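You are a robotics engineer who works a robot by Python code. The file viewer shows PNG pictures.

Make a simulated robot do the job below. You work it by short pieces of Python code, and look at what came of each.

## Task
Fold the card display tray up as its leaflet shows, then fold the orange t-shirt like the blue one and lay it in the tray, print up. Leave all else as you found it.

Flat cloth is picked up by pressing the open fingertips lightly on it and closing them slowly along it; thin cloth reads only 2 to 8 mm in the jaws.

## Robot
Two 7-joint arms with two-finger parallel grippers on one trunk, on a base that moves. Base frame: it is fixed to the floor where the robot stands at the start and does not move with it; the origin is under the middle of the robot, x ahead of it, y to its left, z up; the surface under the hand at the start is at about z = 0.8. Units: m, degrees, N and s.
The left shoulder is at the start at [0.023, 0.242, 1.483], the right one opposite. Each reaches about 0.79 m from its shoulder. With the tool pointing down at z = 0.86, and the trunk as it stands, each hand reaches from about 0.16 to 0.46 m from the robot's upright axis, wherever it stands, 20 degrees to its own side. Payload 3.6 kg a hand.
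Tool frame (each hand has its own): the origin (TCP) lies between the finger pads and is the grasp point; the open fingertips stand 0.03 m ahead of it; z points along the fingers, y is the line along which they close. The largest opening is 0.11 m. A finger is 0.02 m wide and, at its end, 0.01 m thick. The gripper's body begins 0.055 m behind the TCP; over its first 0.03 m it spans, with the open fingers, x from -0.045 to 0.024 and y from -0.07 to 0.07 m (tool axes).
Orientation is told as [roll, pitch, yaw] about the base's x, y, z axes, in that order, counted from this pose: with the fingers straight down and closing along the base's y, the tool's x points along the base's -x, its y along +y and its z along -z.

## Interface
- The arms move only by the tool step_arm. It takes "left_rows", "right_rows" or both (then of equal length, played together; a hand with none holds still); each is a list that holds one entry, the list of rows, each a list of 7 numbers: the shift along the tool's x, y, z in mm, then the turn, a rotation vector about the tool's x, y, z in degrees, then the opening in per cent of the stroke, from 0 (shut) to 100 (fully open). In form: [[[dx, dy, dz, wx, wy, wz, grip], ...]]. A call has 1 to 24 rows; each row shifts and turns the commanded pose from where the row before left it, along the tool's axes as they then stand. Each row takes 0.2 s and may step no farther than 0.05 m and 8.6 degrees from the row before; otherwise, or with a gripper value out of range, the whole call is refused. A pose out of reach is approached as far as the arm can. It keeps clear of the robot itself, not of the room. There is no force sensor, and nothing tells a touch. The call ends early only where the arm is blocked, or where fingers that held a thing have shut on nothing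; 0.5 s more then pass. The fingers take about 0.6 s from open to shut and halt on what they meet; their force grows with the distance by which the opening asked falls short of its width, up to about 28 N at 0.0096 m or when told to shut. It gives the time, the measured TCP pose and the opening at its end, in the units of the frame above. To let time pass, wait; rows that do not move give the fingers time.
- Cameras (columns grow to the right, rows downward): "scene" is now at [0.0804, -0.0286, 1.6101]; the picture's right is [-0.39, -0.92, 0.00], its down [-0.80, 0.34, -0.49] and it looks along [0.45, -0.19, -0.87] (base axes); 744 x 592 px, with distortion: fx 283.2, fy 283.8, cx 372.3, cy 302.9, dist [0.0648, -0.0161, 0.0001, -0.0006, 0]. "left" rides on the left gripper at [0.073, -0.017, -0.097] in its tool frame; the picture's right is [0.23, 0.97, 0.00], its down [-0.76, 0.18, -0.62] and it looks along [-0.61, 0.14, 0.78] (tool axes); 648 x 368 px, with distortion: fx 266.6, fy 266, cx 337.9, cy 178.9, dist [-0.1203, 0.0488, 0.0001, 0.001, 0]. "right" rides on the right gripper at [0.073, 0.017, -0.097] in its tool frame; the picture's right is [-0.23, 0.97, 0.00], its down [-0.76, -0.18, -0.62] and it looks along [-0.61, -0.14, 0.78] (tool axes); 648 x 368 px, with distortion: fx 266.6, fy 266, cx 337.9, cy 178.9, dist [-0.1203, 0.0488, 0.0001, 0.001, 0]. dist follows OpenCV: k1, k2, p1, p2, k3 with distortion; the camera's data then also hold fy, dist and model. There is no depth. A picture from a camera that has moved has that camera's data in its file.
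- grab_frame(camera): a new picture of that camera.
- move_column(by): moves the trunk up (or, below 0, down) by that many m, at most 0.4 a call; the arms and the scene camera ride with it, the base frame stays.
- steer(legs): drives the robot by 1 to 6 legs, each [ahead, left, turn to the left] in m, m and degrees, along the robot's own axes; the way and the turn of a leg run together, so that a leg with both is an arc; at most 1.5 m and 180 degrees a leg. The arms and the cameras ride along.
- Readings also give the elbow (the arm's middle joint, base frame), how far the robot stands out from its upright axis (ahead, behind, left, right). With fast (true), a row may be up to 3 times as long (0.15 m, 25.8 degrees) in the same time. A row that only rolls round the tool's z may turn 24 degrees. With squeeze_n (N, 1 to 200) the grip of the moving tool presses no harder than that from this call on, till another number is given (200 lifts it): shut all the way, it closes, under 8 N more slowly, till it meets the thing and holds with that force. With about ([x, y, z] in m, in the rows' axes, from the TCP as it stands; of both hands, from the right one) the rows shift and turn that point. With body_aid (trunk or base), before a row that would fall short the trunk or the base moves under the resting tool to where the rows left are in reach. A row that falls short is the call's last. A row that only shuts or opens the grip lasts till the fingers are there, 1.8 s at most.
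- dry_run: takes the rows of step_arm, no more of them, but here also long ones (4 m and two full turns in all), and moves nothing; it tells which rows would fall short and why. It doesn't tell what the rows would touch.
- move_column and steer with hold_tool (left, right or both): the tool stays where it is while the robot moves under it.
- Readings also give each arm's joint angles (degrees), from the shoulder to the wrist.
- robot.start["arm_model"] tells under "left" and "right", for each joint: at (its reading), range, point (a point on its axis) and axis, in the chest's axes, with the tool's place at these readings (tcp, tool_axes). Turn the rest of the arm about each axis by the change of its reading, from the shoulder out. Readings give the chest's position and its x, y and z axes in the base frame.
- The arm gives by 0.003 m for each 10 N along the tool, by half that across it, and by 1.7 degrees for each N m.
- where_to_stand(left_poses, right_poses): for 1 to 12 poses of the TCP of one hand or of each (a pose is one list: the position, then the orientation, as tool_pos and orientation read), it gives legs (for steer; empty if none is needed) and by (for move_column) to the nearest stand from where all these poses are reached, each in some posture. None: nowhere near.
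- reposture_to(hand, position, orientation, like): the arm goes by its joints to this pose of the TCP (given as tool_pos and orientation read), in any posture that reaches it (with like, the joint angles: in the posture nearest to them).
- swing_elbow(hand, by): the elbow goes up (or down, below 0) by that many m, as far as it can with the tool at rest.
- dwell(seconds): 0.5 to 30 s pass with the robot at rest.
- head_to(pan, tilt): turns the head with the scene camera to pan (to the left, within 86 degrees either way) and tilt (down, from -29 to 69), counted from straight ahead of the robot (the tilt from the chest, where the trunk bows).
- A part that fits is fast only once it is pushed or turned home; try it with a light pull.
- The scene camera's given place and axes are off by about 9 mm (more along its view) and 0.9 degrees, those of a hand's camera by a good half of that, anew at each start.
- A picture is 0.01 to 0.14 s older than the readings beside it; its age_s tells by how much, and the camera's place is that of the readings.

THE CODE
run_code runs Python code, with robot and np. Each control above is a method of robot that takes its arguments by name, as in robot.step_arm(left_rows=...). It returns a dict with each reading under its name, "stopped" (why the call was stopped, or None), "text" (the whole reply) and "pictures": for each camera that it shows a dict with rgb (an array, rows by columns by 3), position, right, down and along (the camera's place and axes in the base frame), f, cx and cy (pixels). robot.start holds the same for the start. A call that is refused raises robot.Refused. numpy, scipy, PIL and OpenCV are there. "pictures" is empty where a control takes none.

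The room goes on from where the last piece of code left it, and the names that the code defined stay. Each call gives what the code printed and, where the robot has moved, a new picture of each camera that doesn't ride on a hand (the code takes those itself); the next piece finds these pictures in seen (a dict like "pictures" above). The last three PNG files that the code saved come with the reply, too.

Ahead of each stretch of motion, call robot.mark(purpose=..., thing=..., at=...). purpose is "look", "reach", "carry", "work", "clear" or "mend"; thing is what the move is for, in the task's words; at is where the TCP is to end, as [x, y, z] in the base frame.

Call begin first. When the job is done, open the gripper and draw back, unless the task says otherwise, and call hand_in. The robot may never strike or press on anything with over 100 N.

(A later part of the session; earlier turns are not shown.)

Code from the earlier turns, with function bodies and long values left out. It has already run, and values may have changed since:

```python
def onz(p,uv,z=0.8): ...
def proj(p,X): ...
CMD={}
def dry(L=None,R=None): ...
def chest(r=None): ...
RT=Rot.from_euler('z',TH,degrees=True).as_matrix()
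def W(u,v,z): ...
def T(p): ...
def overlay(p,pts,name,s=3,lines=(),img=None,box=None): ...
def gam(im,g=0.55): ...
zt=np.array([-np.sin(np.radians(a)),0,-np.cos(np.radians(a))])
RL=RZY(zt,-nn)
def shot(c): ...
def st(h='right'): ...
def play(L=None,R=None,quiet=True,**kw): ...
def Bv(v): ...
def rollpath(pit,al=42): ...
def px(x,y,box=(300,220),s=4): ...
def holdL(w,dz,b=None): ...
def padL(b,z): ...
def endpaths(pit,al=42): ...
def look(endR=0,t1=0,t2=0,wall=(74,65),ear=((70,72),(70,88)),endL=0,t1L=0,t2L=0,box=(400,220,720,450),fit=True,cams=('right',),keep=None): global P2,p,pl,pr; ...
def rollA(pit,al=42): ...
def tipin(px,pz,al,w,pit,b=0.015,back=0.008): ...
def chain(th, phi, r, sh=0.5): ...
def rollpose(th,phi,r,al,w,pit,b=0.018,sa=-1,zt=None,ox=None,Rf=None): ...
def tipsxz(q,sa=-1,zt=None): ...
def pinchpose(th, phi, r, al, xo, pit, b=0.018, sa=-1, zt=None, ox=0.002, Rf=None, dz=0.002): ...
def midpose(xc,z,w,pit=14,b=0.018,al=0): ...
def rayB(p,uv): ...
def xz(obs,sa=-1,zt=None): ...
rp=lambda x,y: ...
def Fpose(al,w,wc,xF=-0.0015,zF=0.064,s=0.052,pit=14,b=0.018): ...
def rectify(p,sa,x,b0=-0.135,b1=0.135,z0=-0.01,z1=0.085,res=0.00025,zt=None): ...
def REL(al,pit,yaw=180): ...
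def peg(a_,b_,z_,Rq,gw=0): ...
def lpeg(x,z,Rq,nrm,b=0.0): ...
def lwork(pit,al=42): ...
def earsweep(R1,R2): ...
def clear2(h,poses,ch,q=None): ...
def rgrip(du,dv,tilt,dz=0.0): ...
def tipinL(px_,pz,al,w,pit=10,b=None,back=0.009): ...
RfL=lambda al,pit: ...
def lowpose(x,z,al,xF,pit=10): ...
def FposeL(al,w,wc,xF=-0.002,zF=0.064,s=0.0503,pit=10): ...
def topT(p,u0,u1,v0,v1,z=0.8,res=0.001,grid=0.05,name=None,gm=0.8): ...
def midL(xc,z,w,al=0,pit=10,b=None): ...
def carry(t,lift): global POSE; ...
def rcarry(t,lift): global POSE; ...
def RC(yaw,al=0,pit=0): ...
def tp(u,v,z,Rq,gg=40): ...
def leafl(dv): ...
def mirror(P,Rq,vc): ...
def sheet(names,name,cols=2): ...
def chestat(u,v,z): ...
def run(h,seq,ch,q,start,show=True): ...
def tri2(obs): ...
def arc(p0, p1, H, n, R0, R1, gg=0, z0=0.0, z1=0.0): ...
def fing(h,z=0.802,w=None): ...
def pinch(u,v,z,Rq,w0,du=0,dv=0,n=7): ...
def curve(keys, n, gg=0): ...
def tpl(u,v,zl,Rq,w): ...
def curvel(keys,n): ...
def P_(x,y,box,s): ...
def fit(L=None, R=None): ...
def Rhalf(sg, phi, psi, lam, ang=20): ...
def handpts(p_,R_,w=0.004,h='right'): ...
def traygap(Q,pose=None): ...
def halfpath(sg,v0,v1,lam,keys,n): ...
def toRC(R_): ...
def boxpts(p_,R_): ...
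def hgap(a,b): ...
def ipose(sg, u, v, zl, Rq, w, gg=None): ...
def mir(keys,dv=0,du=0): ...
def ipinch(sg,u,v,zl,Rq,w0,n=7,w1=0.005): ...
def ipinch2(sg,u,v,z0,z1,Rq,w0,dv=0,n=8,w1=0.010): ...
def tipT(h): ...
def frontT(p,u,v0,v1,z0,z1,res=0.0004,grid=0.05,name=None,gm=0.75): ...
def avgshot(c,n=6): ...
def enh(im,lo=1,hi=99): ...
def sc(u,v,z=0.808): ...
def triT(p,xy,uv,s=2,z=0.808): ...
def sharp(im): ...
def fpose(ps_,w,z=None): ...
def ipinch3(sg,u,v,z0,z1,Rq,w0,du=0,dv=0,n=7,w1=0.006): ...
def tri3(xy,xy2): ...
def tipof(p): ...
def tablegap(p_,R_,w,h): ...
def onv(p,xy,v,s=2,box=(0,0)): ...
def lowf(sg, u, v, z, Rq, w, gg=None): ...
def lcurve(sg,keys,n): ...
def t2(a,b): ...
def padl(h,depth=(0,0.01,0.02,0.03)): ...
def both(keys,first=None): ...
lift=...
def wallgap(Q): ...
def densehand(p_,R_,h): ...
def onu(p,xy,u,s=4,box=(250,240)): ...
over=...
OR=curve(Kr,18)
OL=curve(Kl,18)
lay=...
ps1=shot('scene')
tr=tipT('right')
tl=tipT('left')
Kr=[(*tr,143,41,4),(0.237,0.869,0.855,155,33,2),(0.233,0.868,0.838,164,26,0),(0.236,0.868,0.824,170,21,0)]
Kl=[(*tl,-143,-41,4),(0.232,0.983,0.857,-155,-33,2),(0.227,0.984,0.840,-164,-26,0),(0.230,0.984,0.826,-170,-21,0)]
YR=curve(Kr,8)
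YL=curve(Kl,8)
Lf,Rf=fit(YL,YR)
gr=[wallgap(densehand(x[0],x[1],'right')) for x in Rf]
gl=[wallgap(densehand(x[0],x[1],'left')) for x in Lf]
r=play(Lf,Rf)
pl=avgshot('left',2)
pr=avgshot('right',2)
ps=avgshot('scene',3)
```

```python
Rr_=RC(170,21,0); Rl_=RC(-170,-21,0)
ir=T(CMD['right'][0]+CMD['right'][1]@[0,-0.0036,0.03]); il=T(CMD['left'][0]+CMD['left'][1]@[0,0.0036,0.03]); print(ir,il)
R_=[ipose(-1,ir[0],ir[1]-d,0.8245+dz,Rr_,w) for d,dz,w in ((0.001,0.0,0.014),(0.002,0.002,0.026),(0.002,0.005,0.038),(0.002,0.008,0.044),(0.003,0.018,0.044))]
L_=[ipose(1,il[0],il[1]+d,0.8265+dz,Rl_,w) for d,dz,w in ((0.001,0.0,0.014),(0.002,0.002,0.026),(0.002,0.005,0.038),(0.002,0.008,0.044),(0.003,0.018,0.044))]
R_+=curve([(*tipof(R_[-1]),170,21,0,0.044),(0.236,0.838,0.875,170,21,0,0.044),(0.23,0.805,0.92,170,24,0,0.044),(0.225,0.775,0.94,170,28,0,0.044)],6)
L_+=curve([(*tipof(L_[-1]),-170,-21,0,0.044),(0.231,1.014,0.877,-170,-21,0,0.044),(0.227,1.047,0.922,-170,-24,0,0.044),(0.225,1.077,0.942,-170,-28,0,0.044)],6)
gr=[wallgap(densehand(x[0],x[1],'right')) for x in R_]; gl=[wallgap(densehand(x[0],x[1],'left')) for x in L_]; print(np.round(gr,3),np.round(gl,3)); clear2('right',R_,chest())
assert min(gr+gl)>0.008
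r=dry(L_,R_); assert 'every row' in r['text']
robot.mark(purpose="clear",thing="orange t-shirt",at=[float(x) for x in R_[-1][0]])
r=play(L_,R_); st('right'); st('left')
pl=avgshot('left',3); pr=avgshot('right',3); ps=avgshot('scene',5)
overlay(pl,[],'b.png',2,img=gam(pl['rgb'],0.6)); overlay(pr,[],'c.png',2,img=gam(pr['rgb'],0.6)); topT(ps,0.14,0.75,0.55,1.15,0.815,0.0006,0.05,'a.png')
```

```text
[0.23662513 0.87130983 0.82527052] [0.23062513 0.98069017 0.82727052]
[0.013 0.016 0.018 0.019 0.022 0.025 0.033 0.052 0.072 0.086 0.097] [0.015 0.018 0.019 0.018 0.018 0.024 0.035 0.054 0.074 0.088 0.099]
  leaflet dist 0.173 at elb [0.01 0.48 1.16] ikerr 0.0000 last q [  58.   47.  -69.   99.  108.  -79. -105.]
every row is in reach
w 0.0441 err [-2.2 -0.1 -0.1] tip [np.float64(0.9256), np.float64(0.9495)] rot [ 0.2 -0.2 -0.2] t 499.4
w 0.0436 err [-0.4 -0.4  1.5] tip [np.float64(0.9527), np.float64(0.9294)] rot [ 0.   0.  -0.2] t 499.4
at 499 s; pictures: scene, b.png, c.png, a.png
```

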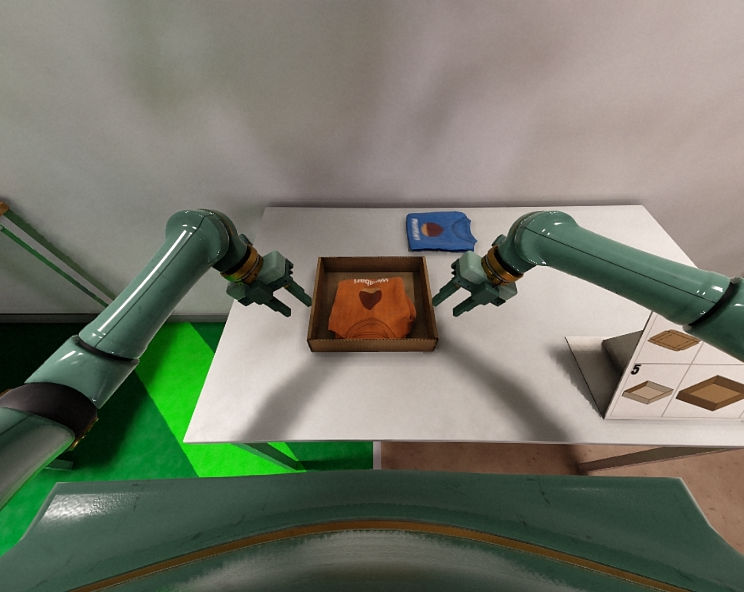

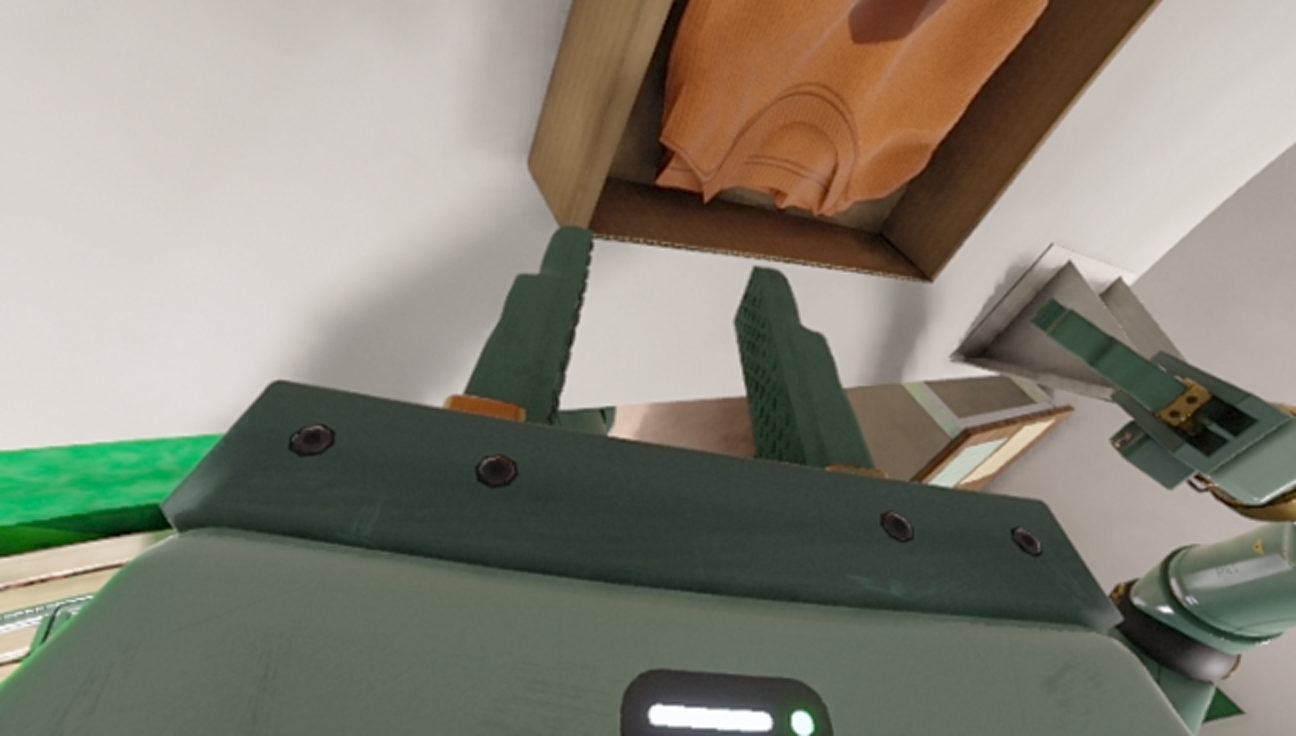

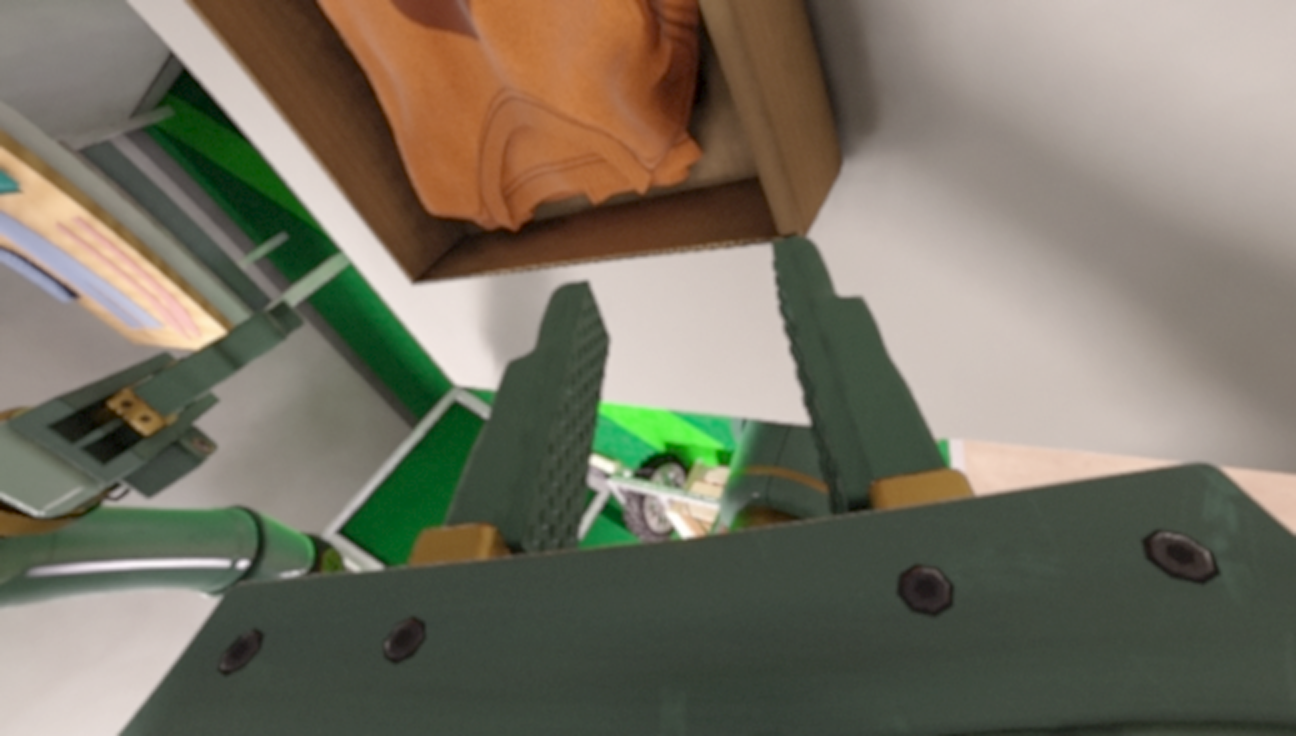

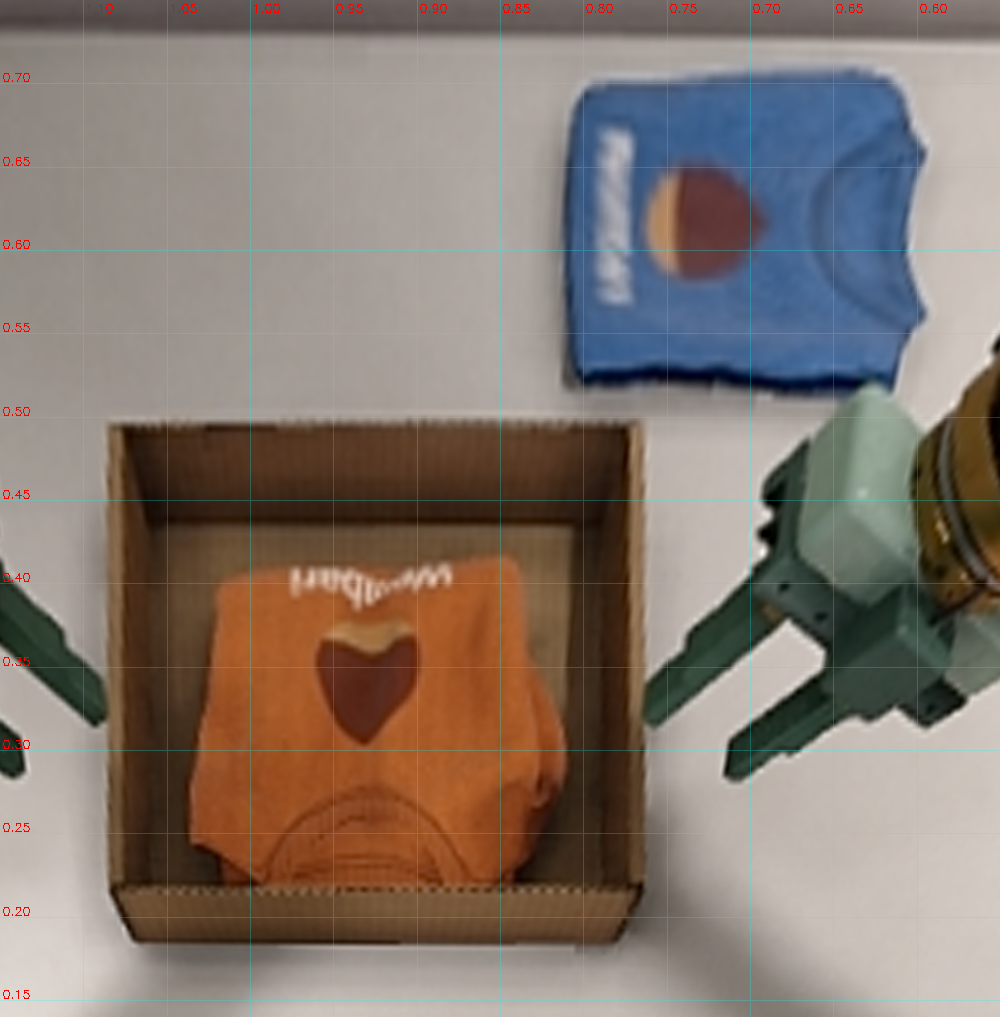

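```python
ps=avgshot('scene',8)
topT(ps,0.19,0.45,0.78,1.07,0.82,0.0003,0.05,'a.png',gm=0.6)
overlay(pr,[],'c.png',5,img=gam(sharp(pr['rgb']),0.6),box=(150,0,380,130))
overlay(pl,[],'b.png',5,img=gam(sharp(pl['rgb']),0.6),box=(310,0,540,130))
```

```text
at 499 s; pictures: a.png, c.png, b.png
```

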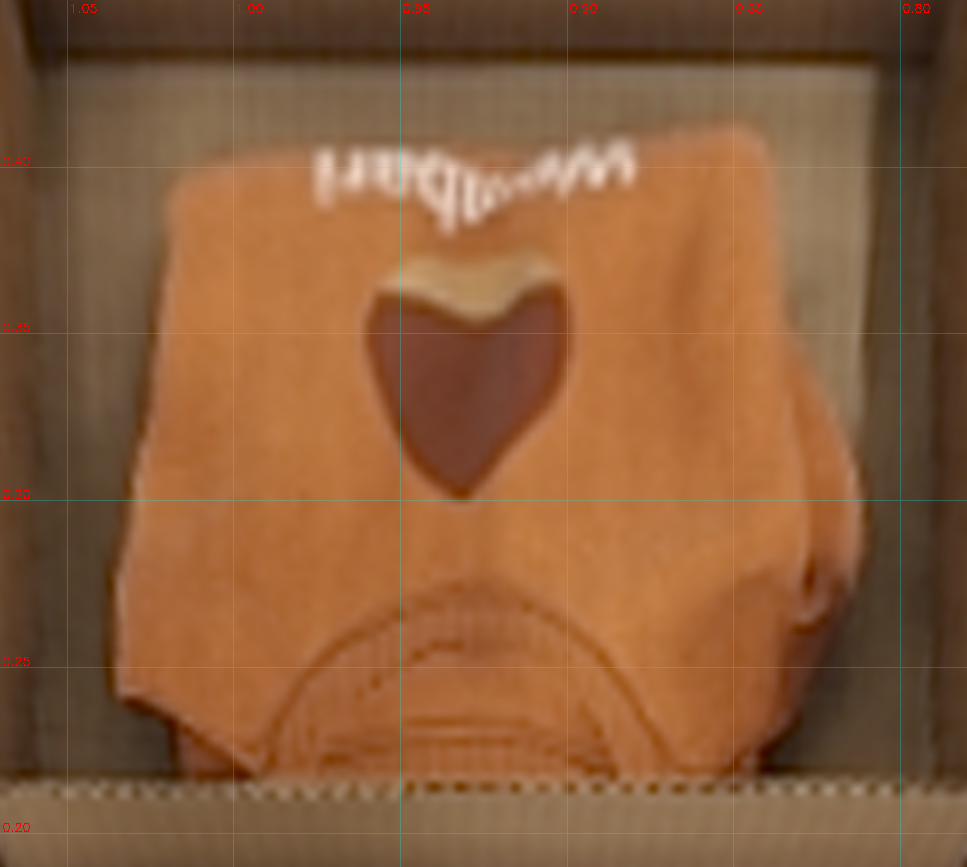

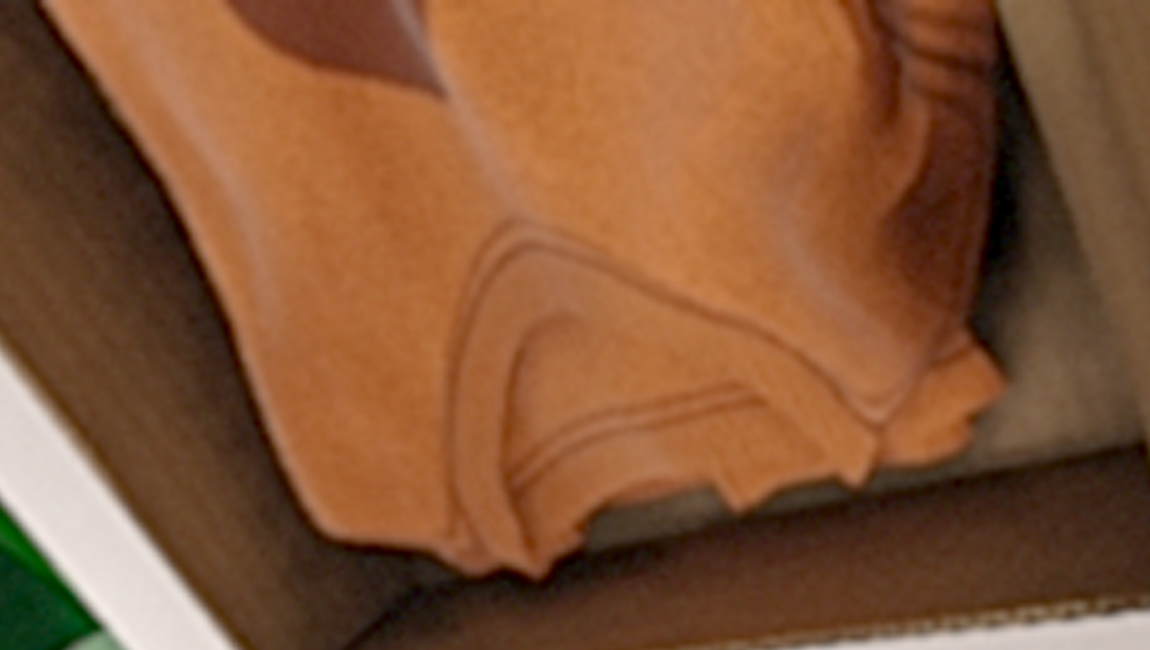

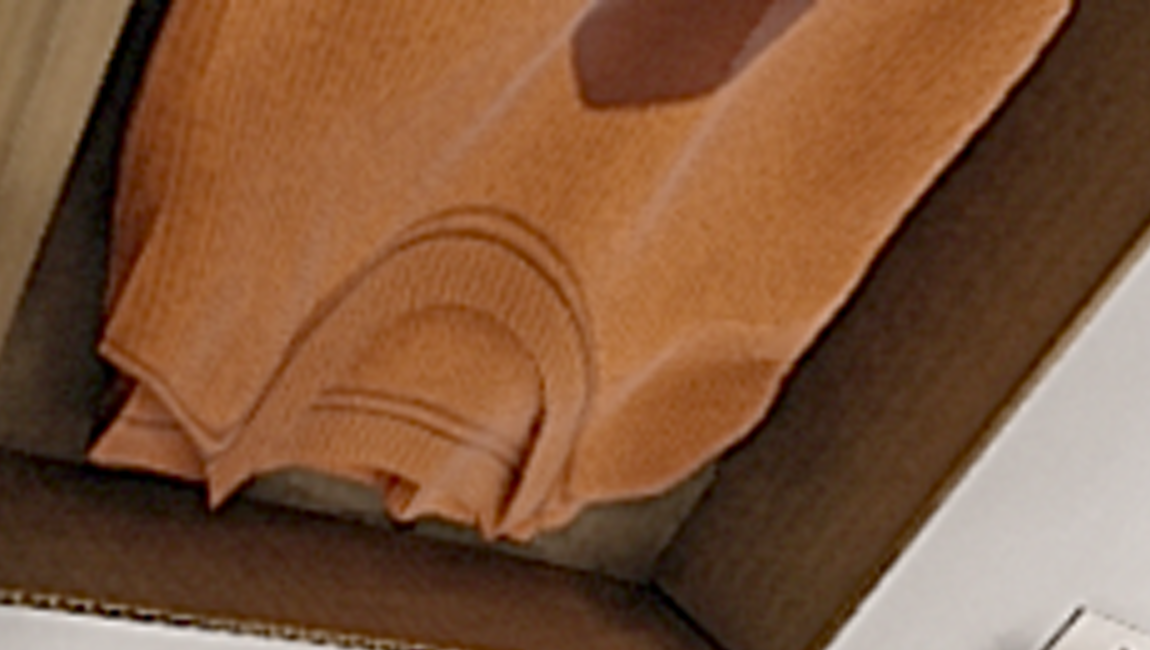

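```python
def S_(x,y): return sc(0.45-y*0.0003,1.07-x*0.0003,0.82)
def L_p(x,y): return (pl,P_(x,y,(310,0),5))
def R_p(x,y): return (pr,P_(x,y,(150,0),5))
F={'print tip':[S_(461,499),L_p(592,107),R_p(447,98)],
'neck apex':[S_(470,582),L_p(480,207),R_p(520,221)],
'L shoulder':[S_(117,695),L_p(100,352),R_p(328,537)],
'L collar tip':[L_p(214,508),R_p(538,579)],
'R collar tip':[L_p(490,540),R_p(858,486)],
'flap corner':[L_p(402,521),R_p(742,511)],
'L hem':[L_p(90,460),S_(185,778)],
'R neck':[L_p(567,492),R_p(878,420)],
'R bulge':[S_(862,545),R_p(995,70)],
'R kink':[S_(805,622),R_p(885,225)]}
for k,v in F.items():
    X=tri2(v); print(k,np.round(T(X),4),[np.round(proj(p,X)[0]-uv,1).tolist() for p,uv in v])
for xy in ((1005,385),(965,325),(955,455)): print(xy,np.round(T(onz(pr,P_(*xy,(150,0),5),0.808)[0]),4))
```

```text
print tip [0.299  0.9299 0.8213] [[0.7, 0.1], [-2.4, 1.8], [-3.0, -2.1]]
neck apex [0.2739 0.932  0.8154] [[-1.2, 1.5], [2.8, 2.1], [-1.4, -3.8]]
L shoulder [0.2277 1.0298 0.8419] [[0.5, 0.4], [-1.3, 2.8], [-2.0, -2.0]]
L collar tip [0.1973 0.9775 0.8283] [[-0.4, 2.0], [-0.4, -1.7]]
R collar tip [0.2001 0.8774 0.8186] [[-0.4, 1.6], [-0.4, -2.0]]
flap corner [0.1997 0.9115 0.8184] [[-0.4, 1.7], [-0.4, -1.9]]
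L hem [0.2078 1.0143 0.8331] [[2.3, -0.8], [-0.7, 0.7]]
R neck [0.2167 0.8625 0.8214] [[-1.0, 3.4], [-1.2, -4.7]]
R bulge [0.2692 0.8104 0.8374] [[2.0, 2.0], [-8.9, -3.5]]
R kink [0.2503 0.8314 0.8403] [[0.2, 0.2], [-0.8, -0.3]]
(1005, 385) [0.2081 0.842  0.808 ]
(965, 325) [0.2214 0.8453 0.808 ]
(955, 455) [0.196  0.8596 0.808 ]
at 499 s; pictures: none, as the robot has not moved
```

```python
tr=tipT('right'); tl=tipT('left')
R_=curve([(*tr,170,28,0,0.044),(0.255,0.795,0.925,130,16,2,0.036),(0.279,0.805,0.882,90,5,4,0.03)],11)
L_=curve([(*tl,-170,-28,0,0.044),(0.248,1.057,0.927,-130,-16,2,0.036),(0.262,1.046,0.884,-90,-5,4,0.03)],11)
Lf,Rf=fit(L_,R_); print(len(Lf),min(hgap(a,b) for a,b in zip(Lf,Rf))); clear2('right',Rf,chest())
r=dry(Lf,Rf); assert 'every row' in r['text']
robot.mark(purpose="reach",thing="orange t-shirt sides",at=[float(x) for x in R_[-1][0]])
r=play(Lf,Rf); st('right'); st('left')
pl0,pr0,ps0=pl,pr,ps
pl=avgshot('left',3); pr=avgshot('right',3)
wr=[np.array([W(0.19,v,z),W(0.445,v,z)]) for v,z in ((0.788,0.866),(0.777,0.866))]; wl=[np.array([W(0.19,v,z),W(0.445,v,z)]) for v,z in ((1.064,0.866),(1.075,0.866))]
overlay(pl,[],'b.png',2,wl+fing('left',0.83),img=gam(pl['rgb'],0.6)); overlay(pr,[],'c.png',2,wr+fing('right',0.83),img=gam(pr['rgb'],0.6))
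```

```text
11 0.14312405934073222
  leaflet dist 0.177 at elb [0.02 0.48 1.17] ikerr 0.0000 last q [ 68.  27. -86.  81.  93. -86.  -9.]
every row is in reach
w 0.0298 err [-2.3 -1.  -0.5] tip [np.float64(0.8791), np.float64(0.8816)] rot [0.2 0.  0.1] t 502.2
w 0.0295 err [ 0.1 -0.8  0.8] tip [np.float64(0.885), np.float64(0.8823)] rot [-0.1 -0.2  0.1] t 502.2
at 502 s; pictures: scene, b.png, c.png
```

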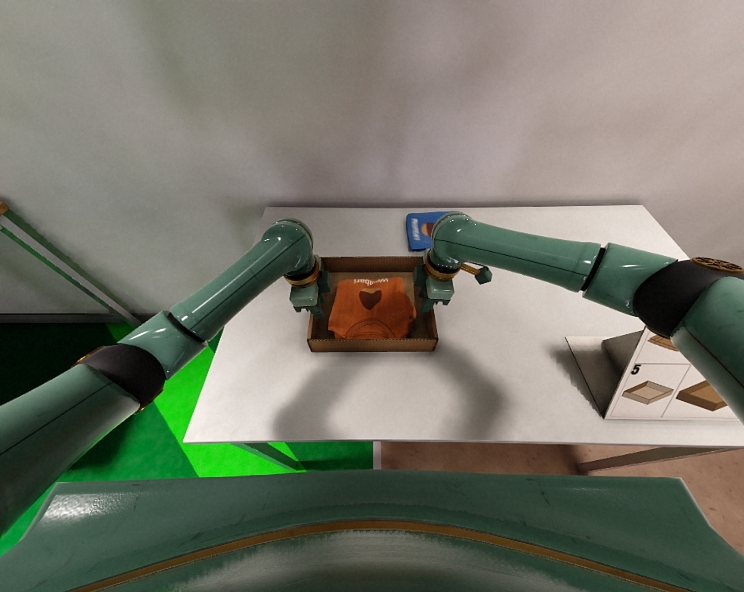

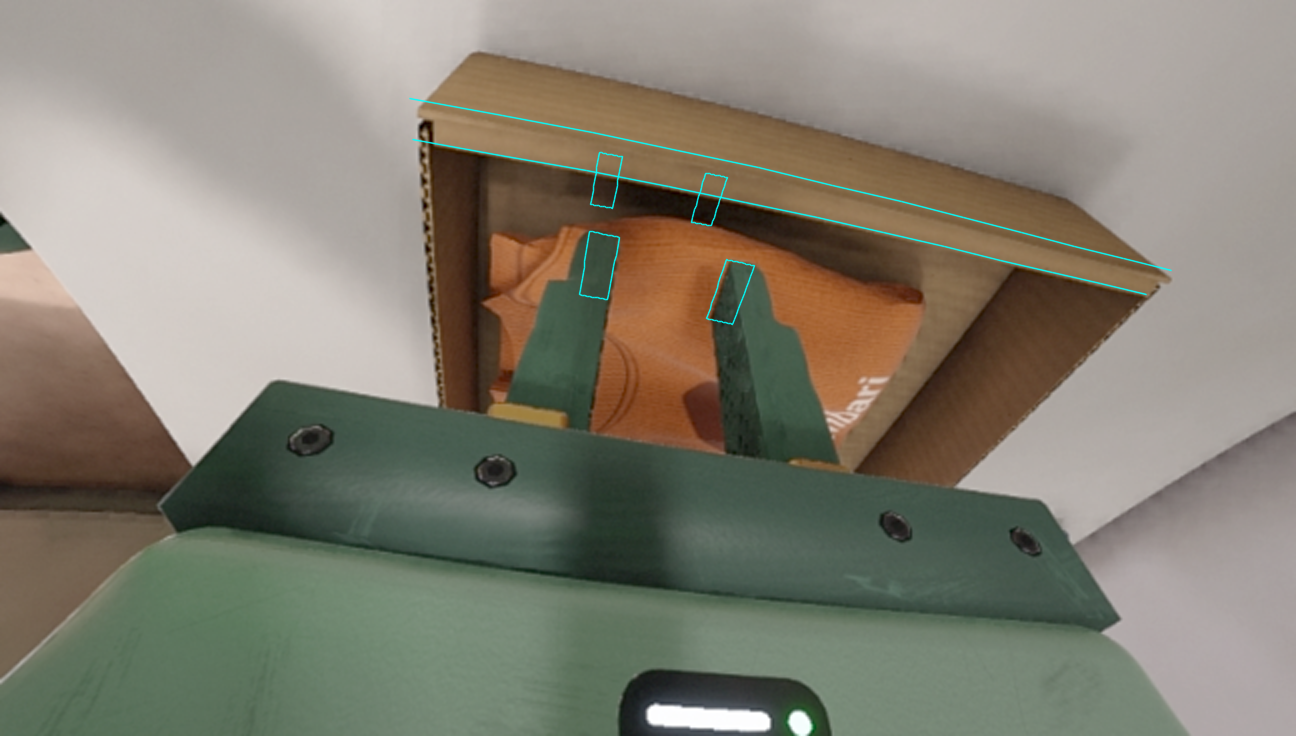

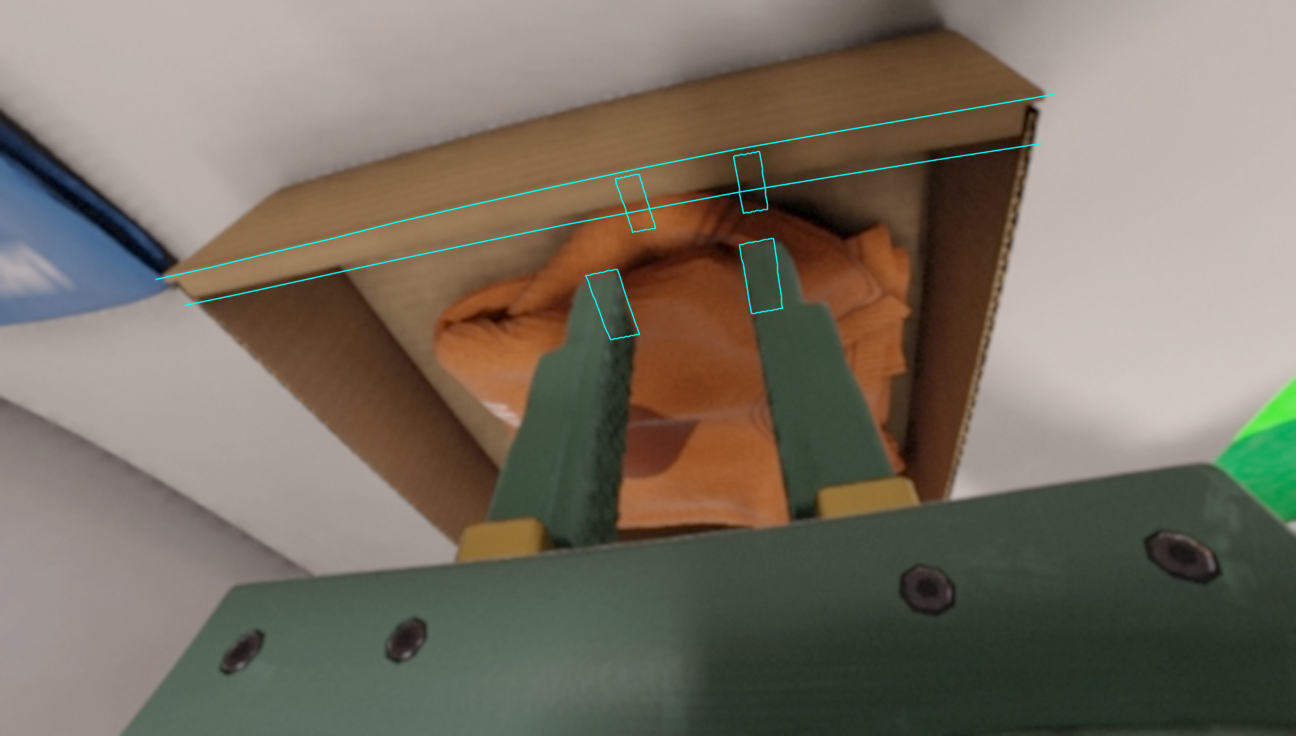

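```python
tr=tipT('right'); tl=tipT('left')
R_=curve([(*tr,90,5,4,0.03),(0.283,0.8035,0.85,90,3,3,0.03),(0.284,0.805,0.825,90,5,2,0.03),(0.284,0.812,0.813,90,10,2,0.03),(0.284,0.828,0.812,90,18,2,0.03),(0.284,0.843,0.813,90,24,2,0.03)],13)
L_=curve([(*tl,-90,-5,4,0.03),(0.262,1.047,0.85,-90,-3,3,0.03),(0.262,1.046,0.828,-90,-5,2,0.03),(0.262,1.041,0.818,-90,-9,2,0.03),(0.262,1.031,0.817,-90,-15,2,0.03),(0.262,1.020,0.818,-90,-20,2,0.03)],13)
def fingpts(p_,R_,w):
    return T(np.array([[x,s*(w/2+t),z] for x in(-.0105,.0105) for s in(-1,1) for t in(0,.012) for z in np.linspace(-0.055,0.03,18)])@R_.T+p_)
def allgap(x,h):
    cy=densehand(x[0],x[1],h)[:-20]
    return round(float(min(wallgap(cy),wallgap(fingpts(x[0],x[1],x[2]*0.0011)))),4)
print([allgap(x,'right') for x in R_],[allgap(x,'left') for x in L_],min(hgap(a,b) for a,b in zip(L_,R_)))
assert min([allgap(x,'right') for x in R_]+[allgap(x,'left') for x in L_])>0.0015
r=dry(L_,R_); assert 'every row' in r['text']
robot.mark(purpose="work",thing="orange t-shirt: tuck the sides in",at=[float(x) for x in R_[-1][0]])
r=play(L_,R_); st('right'); st('left')
pl=avgshot('left',3); pr=avgshot('right',3); ps=avgshot('scene',4)
overlay(pl,[],'b.png',2,img=gam(pl['rgb'],0.6)); overlay(pr,[],'c.png',2,img=gam(pr['rgb'],0.6)); topT(ps,0.17,0.47,0.76,1.09,0.82,0.00035,0.05,'a.png',gm=0.6)
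```

```text
[0.0057, 0.0046, 0.0039, 0.0035, 0.0029, 0.003, 0.0032, 0.0043, 0.0066, 0.0098, 0.0125, 0.014, 0.0126] [0.0071, 0.006, 0.0054, 0.0049, 0.0043, 0.0039, 0.0042, 0.0049, 0.0063, 0.008, 0.0099, 0.012, 0.0144] 0.13726085423545792
every row is in reach
w 0.0298 err [-2.  -1.1 -0.8] tip [np.float64(0.8074), np.float64(0.8086)] rot [ 0.  -0.1  0.1] t 505.3
w 0.0295 err [ 0.6 -0.9  1.2] tip [np.float64(0.8163), np.float64(0.8151)] rot [ 0.1 -0.  -0.2] t 505.3
at 505 s; pictures: scene, b.png, c.png, a.png
```

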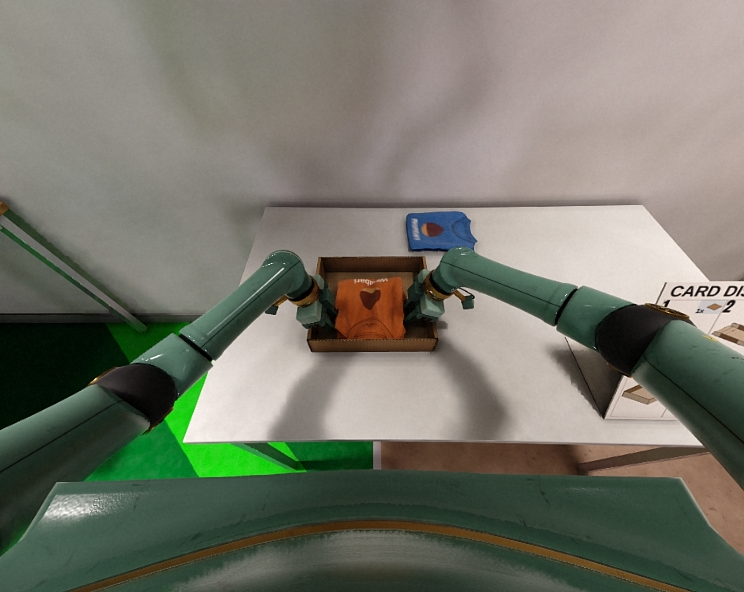

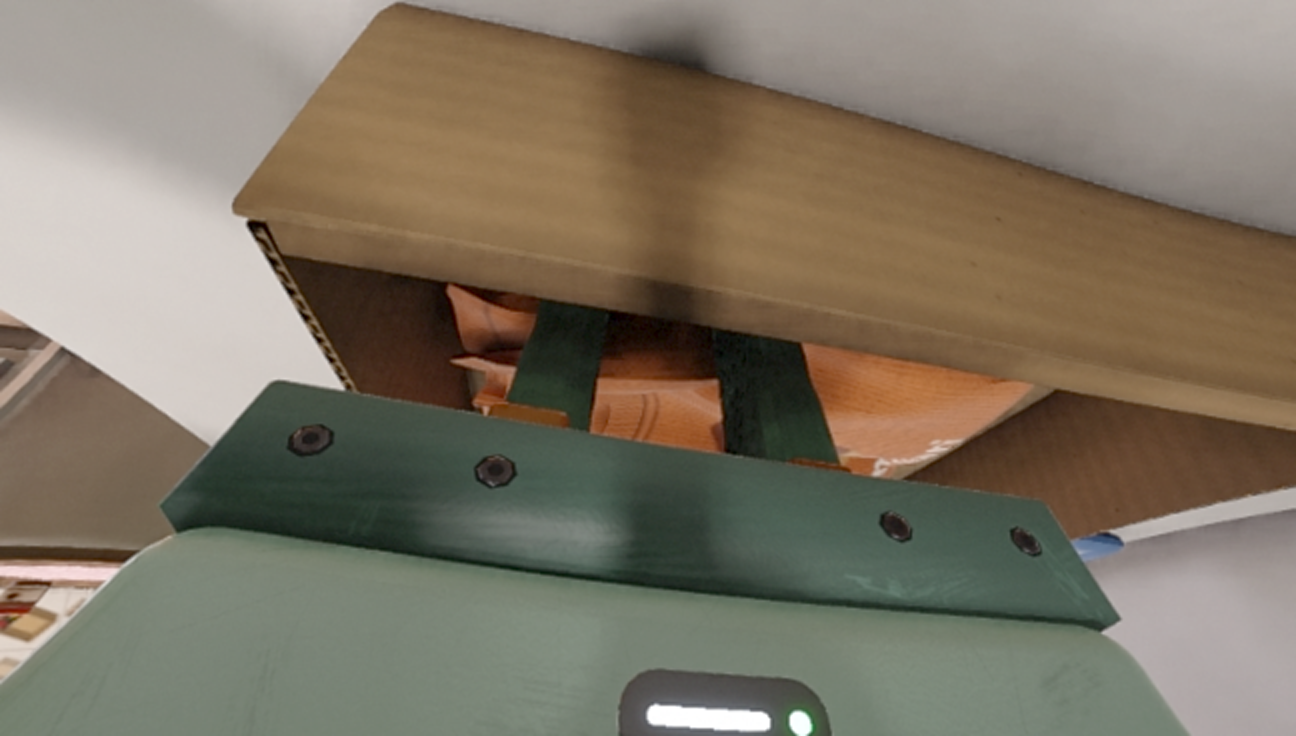

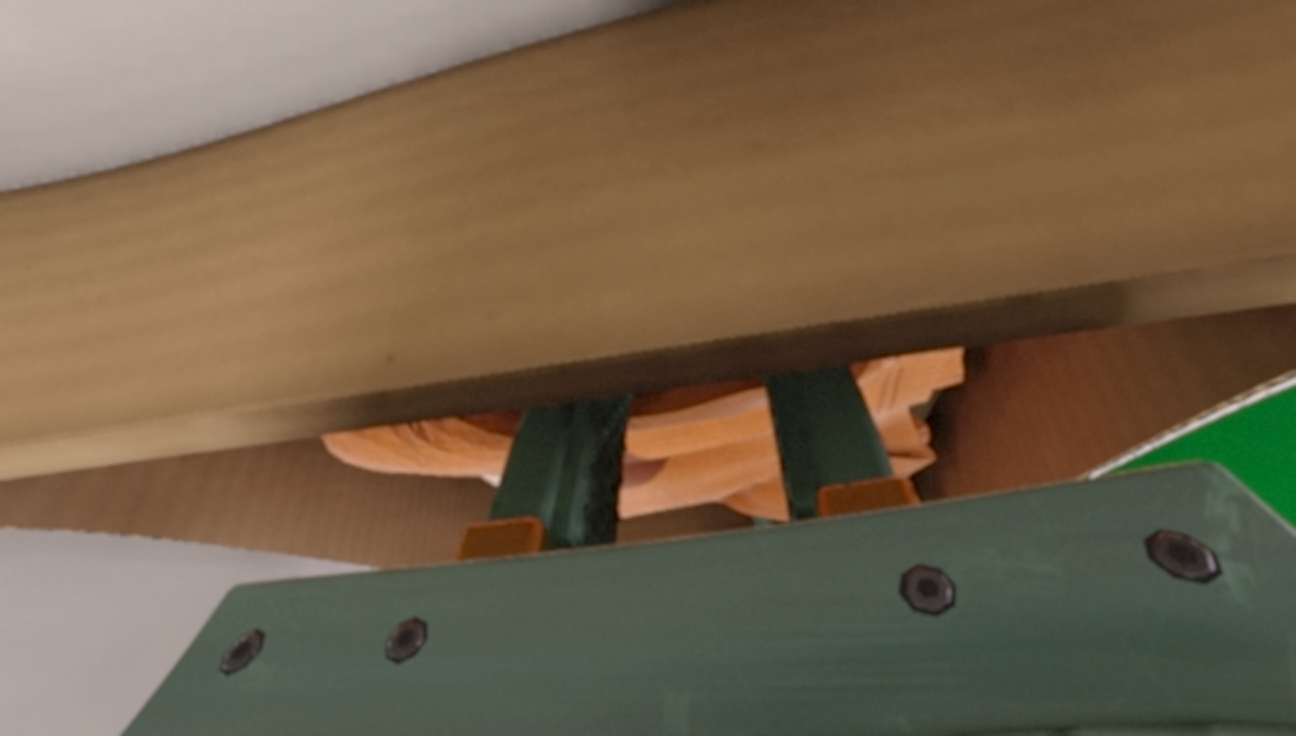

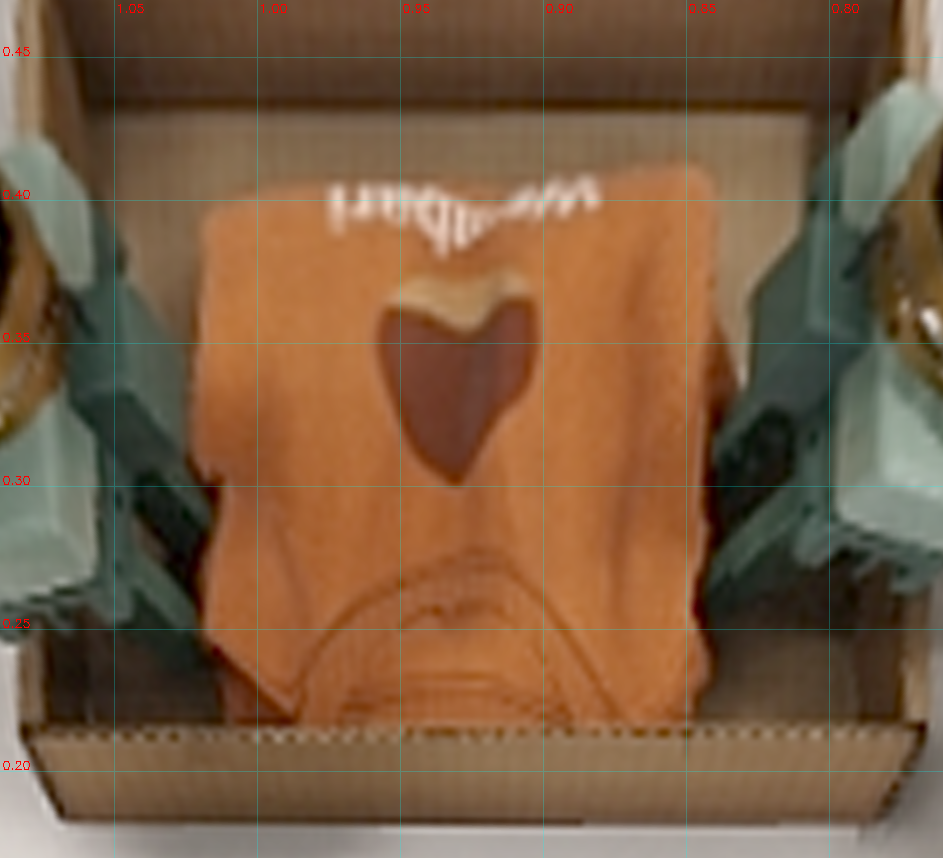

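```python
tr=tipT('right'); tl=tipT('left')
R_=curve([(*tr,90,24,2,0.03),(0.284,0.826,0.813,90,17,2,0.03),(0.284,0.811,0.82,90,9,2,0.03),(0.284,0.806,0.85,90,7,2,0.03),(0.282,0.80,0.895,90,10,3,0.03)],9)
L_=curve([(*tl,-90,-20,2,0.03),(0.262,1.033,0.818,-90,-14,2,0.03),(0.262,1.043,0.824,-90,-7,2,0.03),(0.262,1.046,0.852,-90,-6,2,0.03),(0.262,1.052,0.897,-90,-10,3,0.03)],9)
print([allgap(x,'right') for x in R_],[allgap(x,'left') for x in L_])
assert min([allgap(x,'right') for x in R_]+[allgap(x,'left') for x in L_])>0.002
robot.mark(purpose="clear",thing="orange t-shirt",at=[float(x) for x in R_[-1][0]])
r=play(L_,R_); st('right'); st('left')
pl=avgshot('left',3); pr=avgshot('right',3); ps=avgshot('scene',6)
overlay(pl,[],'b.png',2,img=gam(pl['rgb'],0.6)); overlay(pr,[],'c.png',2,img=gam(pr['rgb'],0.6)); topT(ps,0.17,0.47,0.76,1.09,0.82,0.00035,0.05,'a.png',gm=0.6)
```

```text
[0.0146, 0.0112, 0.0082, 0.006, 0.0048, 0.0053, 0.0053, 0.0063, 0.0259] [0.0113, 0.0085, 0.0068, 0.0058, 0.0051, 0.0058, 0.0059, 0.0079, 0.0279]
w 0.0298 err [-2.  -0.4 -0.3] tip [np.float64(0.8917), np.float64(0.8938)] rot [ 0.  -0.3  0. ] t 507.5
w 0.0295 err [-0.6 -0.5  1.4] tip [np.float64(0.8975), np.float64(0.8955)] rot [ 0.2 -0.1 -0.1] t 507.5
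at 507 s; pictures: scene, b.png, c.png, a.png
```

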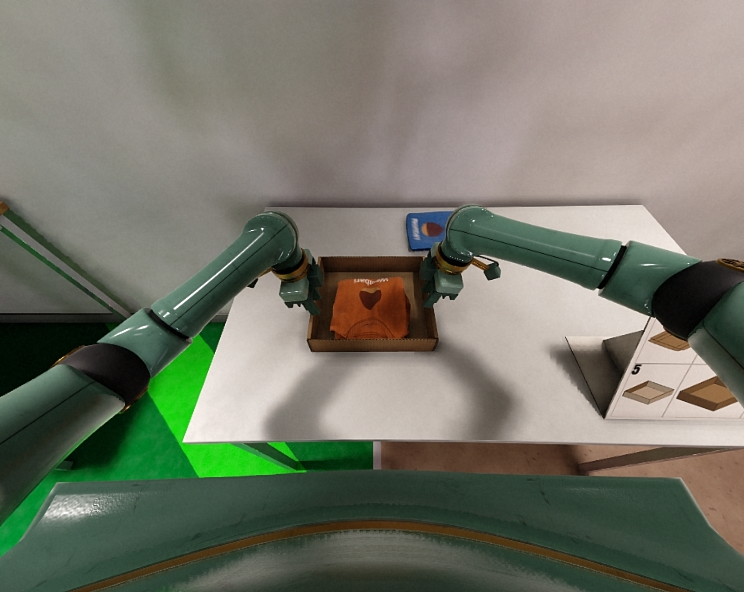

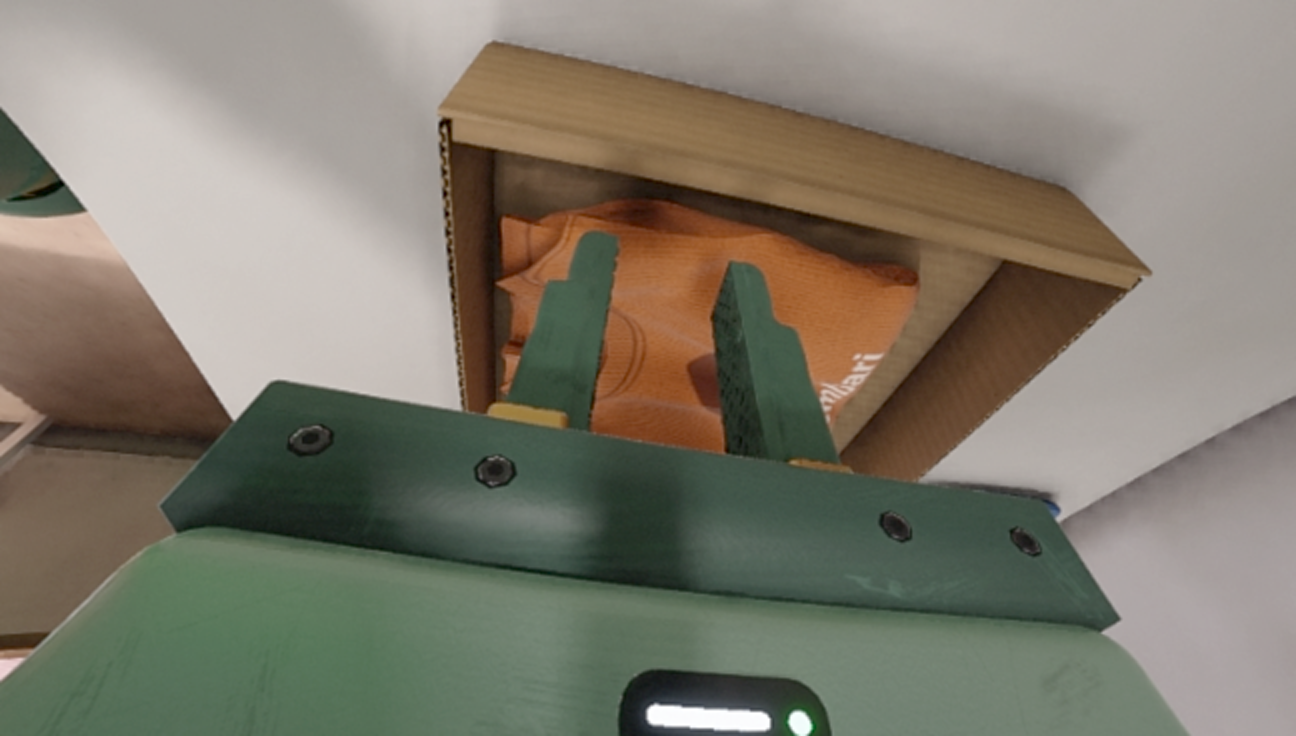

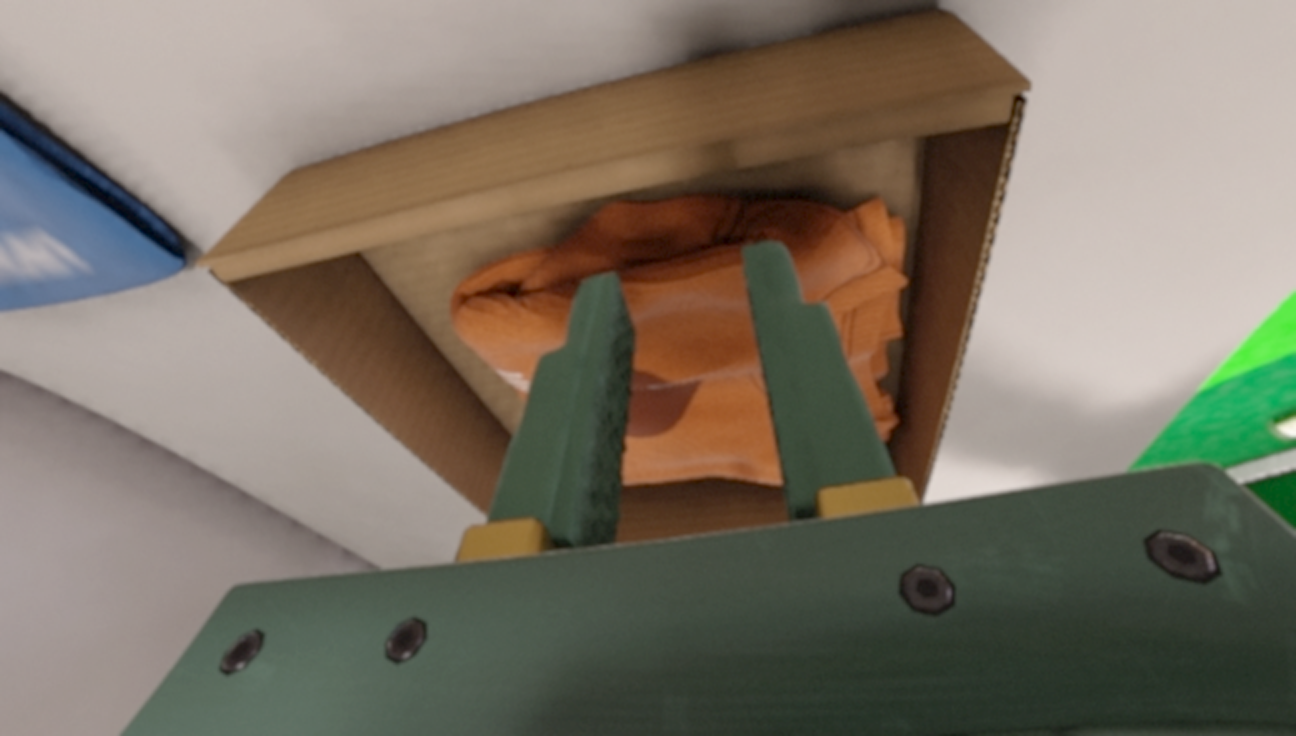

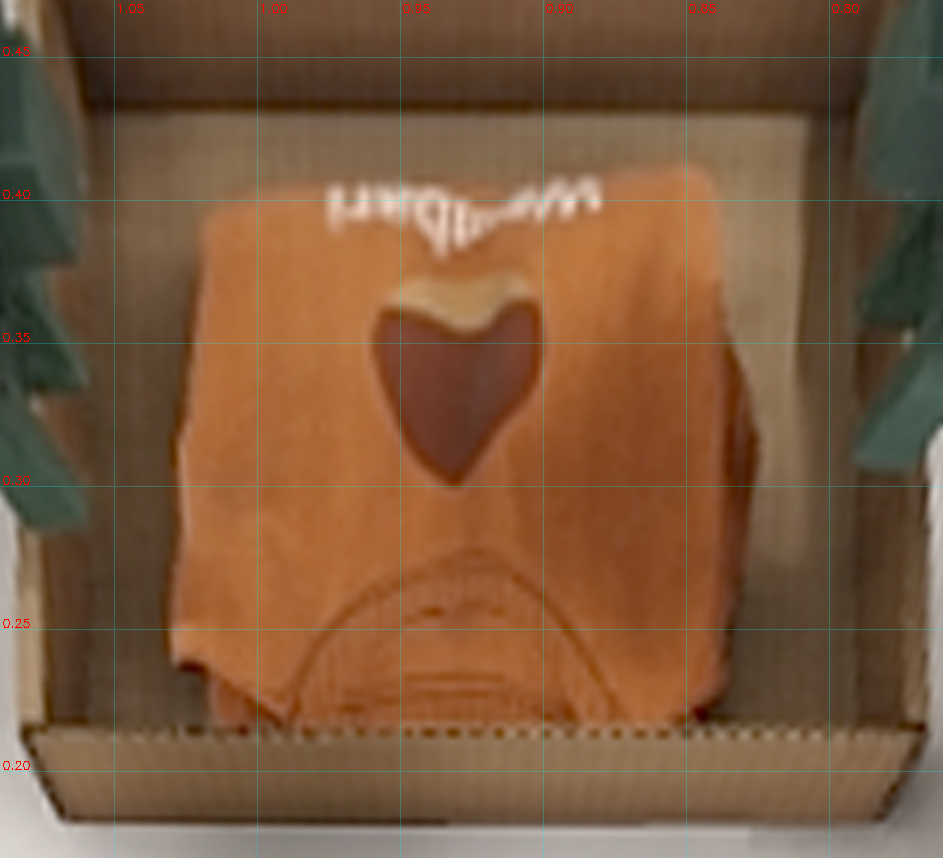

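```python
for xy in ((630,484),(700,480),(775,484)): print('left tube',[onv(pr,xy,v).tolist() for v in (1.0,1.012,1.022)])
for xy in ((640,388),(700,380),(750,372)): print('right crest',[onv(pr,xy,v).tolist() for v in (0.86,0.88,0.90)])
print(toRC(RL), np.round(RT.T@RL,3), zt)
overlay(ps,[],'a.png',4,leafl(-0.19) if isinstance(leafl(-0.19),list) else [leafl(-0.19)],box=(520,240,744,460))
```

```text
left tube [[0.3601, 1.0, 0.8381], [0.3643, 1.012, 0.8316], [0.3678, 1.022, 0.8262]]
left tube [[0.3155, 1.0, 0.8397], [0.3178, 1.012, 0.8333], [0.3197, 1.022, 0.8279]]
left tube [[0.2708, 1.0, 0.847], [0.2712, 1.012, 0.8409], [0.2716, 1.022, 0.8359]]
right crest [[0.3106, 0.86, 0.8747], [0.3174, 0.88, 0.8587], [0.3243, 0.9, 0.8426]]
right crest [[0.2882, 0.86, 0.8745], [0.292, 0.88, 0.8585], [0.2958, 0.9, 0.8424]]
right crest [[0.2701, 0.86, 0.8738], [0.2715, 0.88, 0.8577], [0.2729, 0.9, 0.8415]]
[-90.   -0.  -31.5] [[-0.     0.853 -0.522]
 [ 1.    -0.     0.   ]
 [ 0.    -0.522 -0.853]] [-0.52249856  0.         -0.85264016]
at 507 s; pictures: a.png
```

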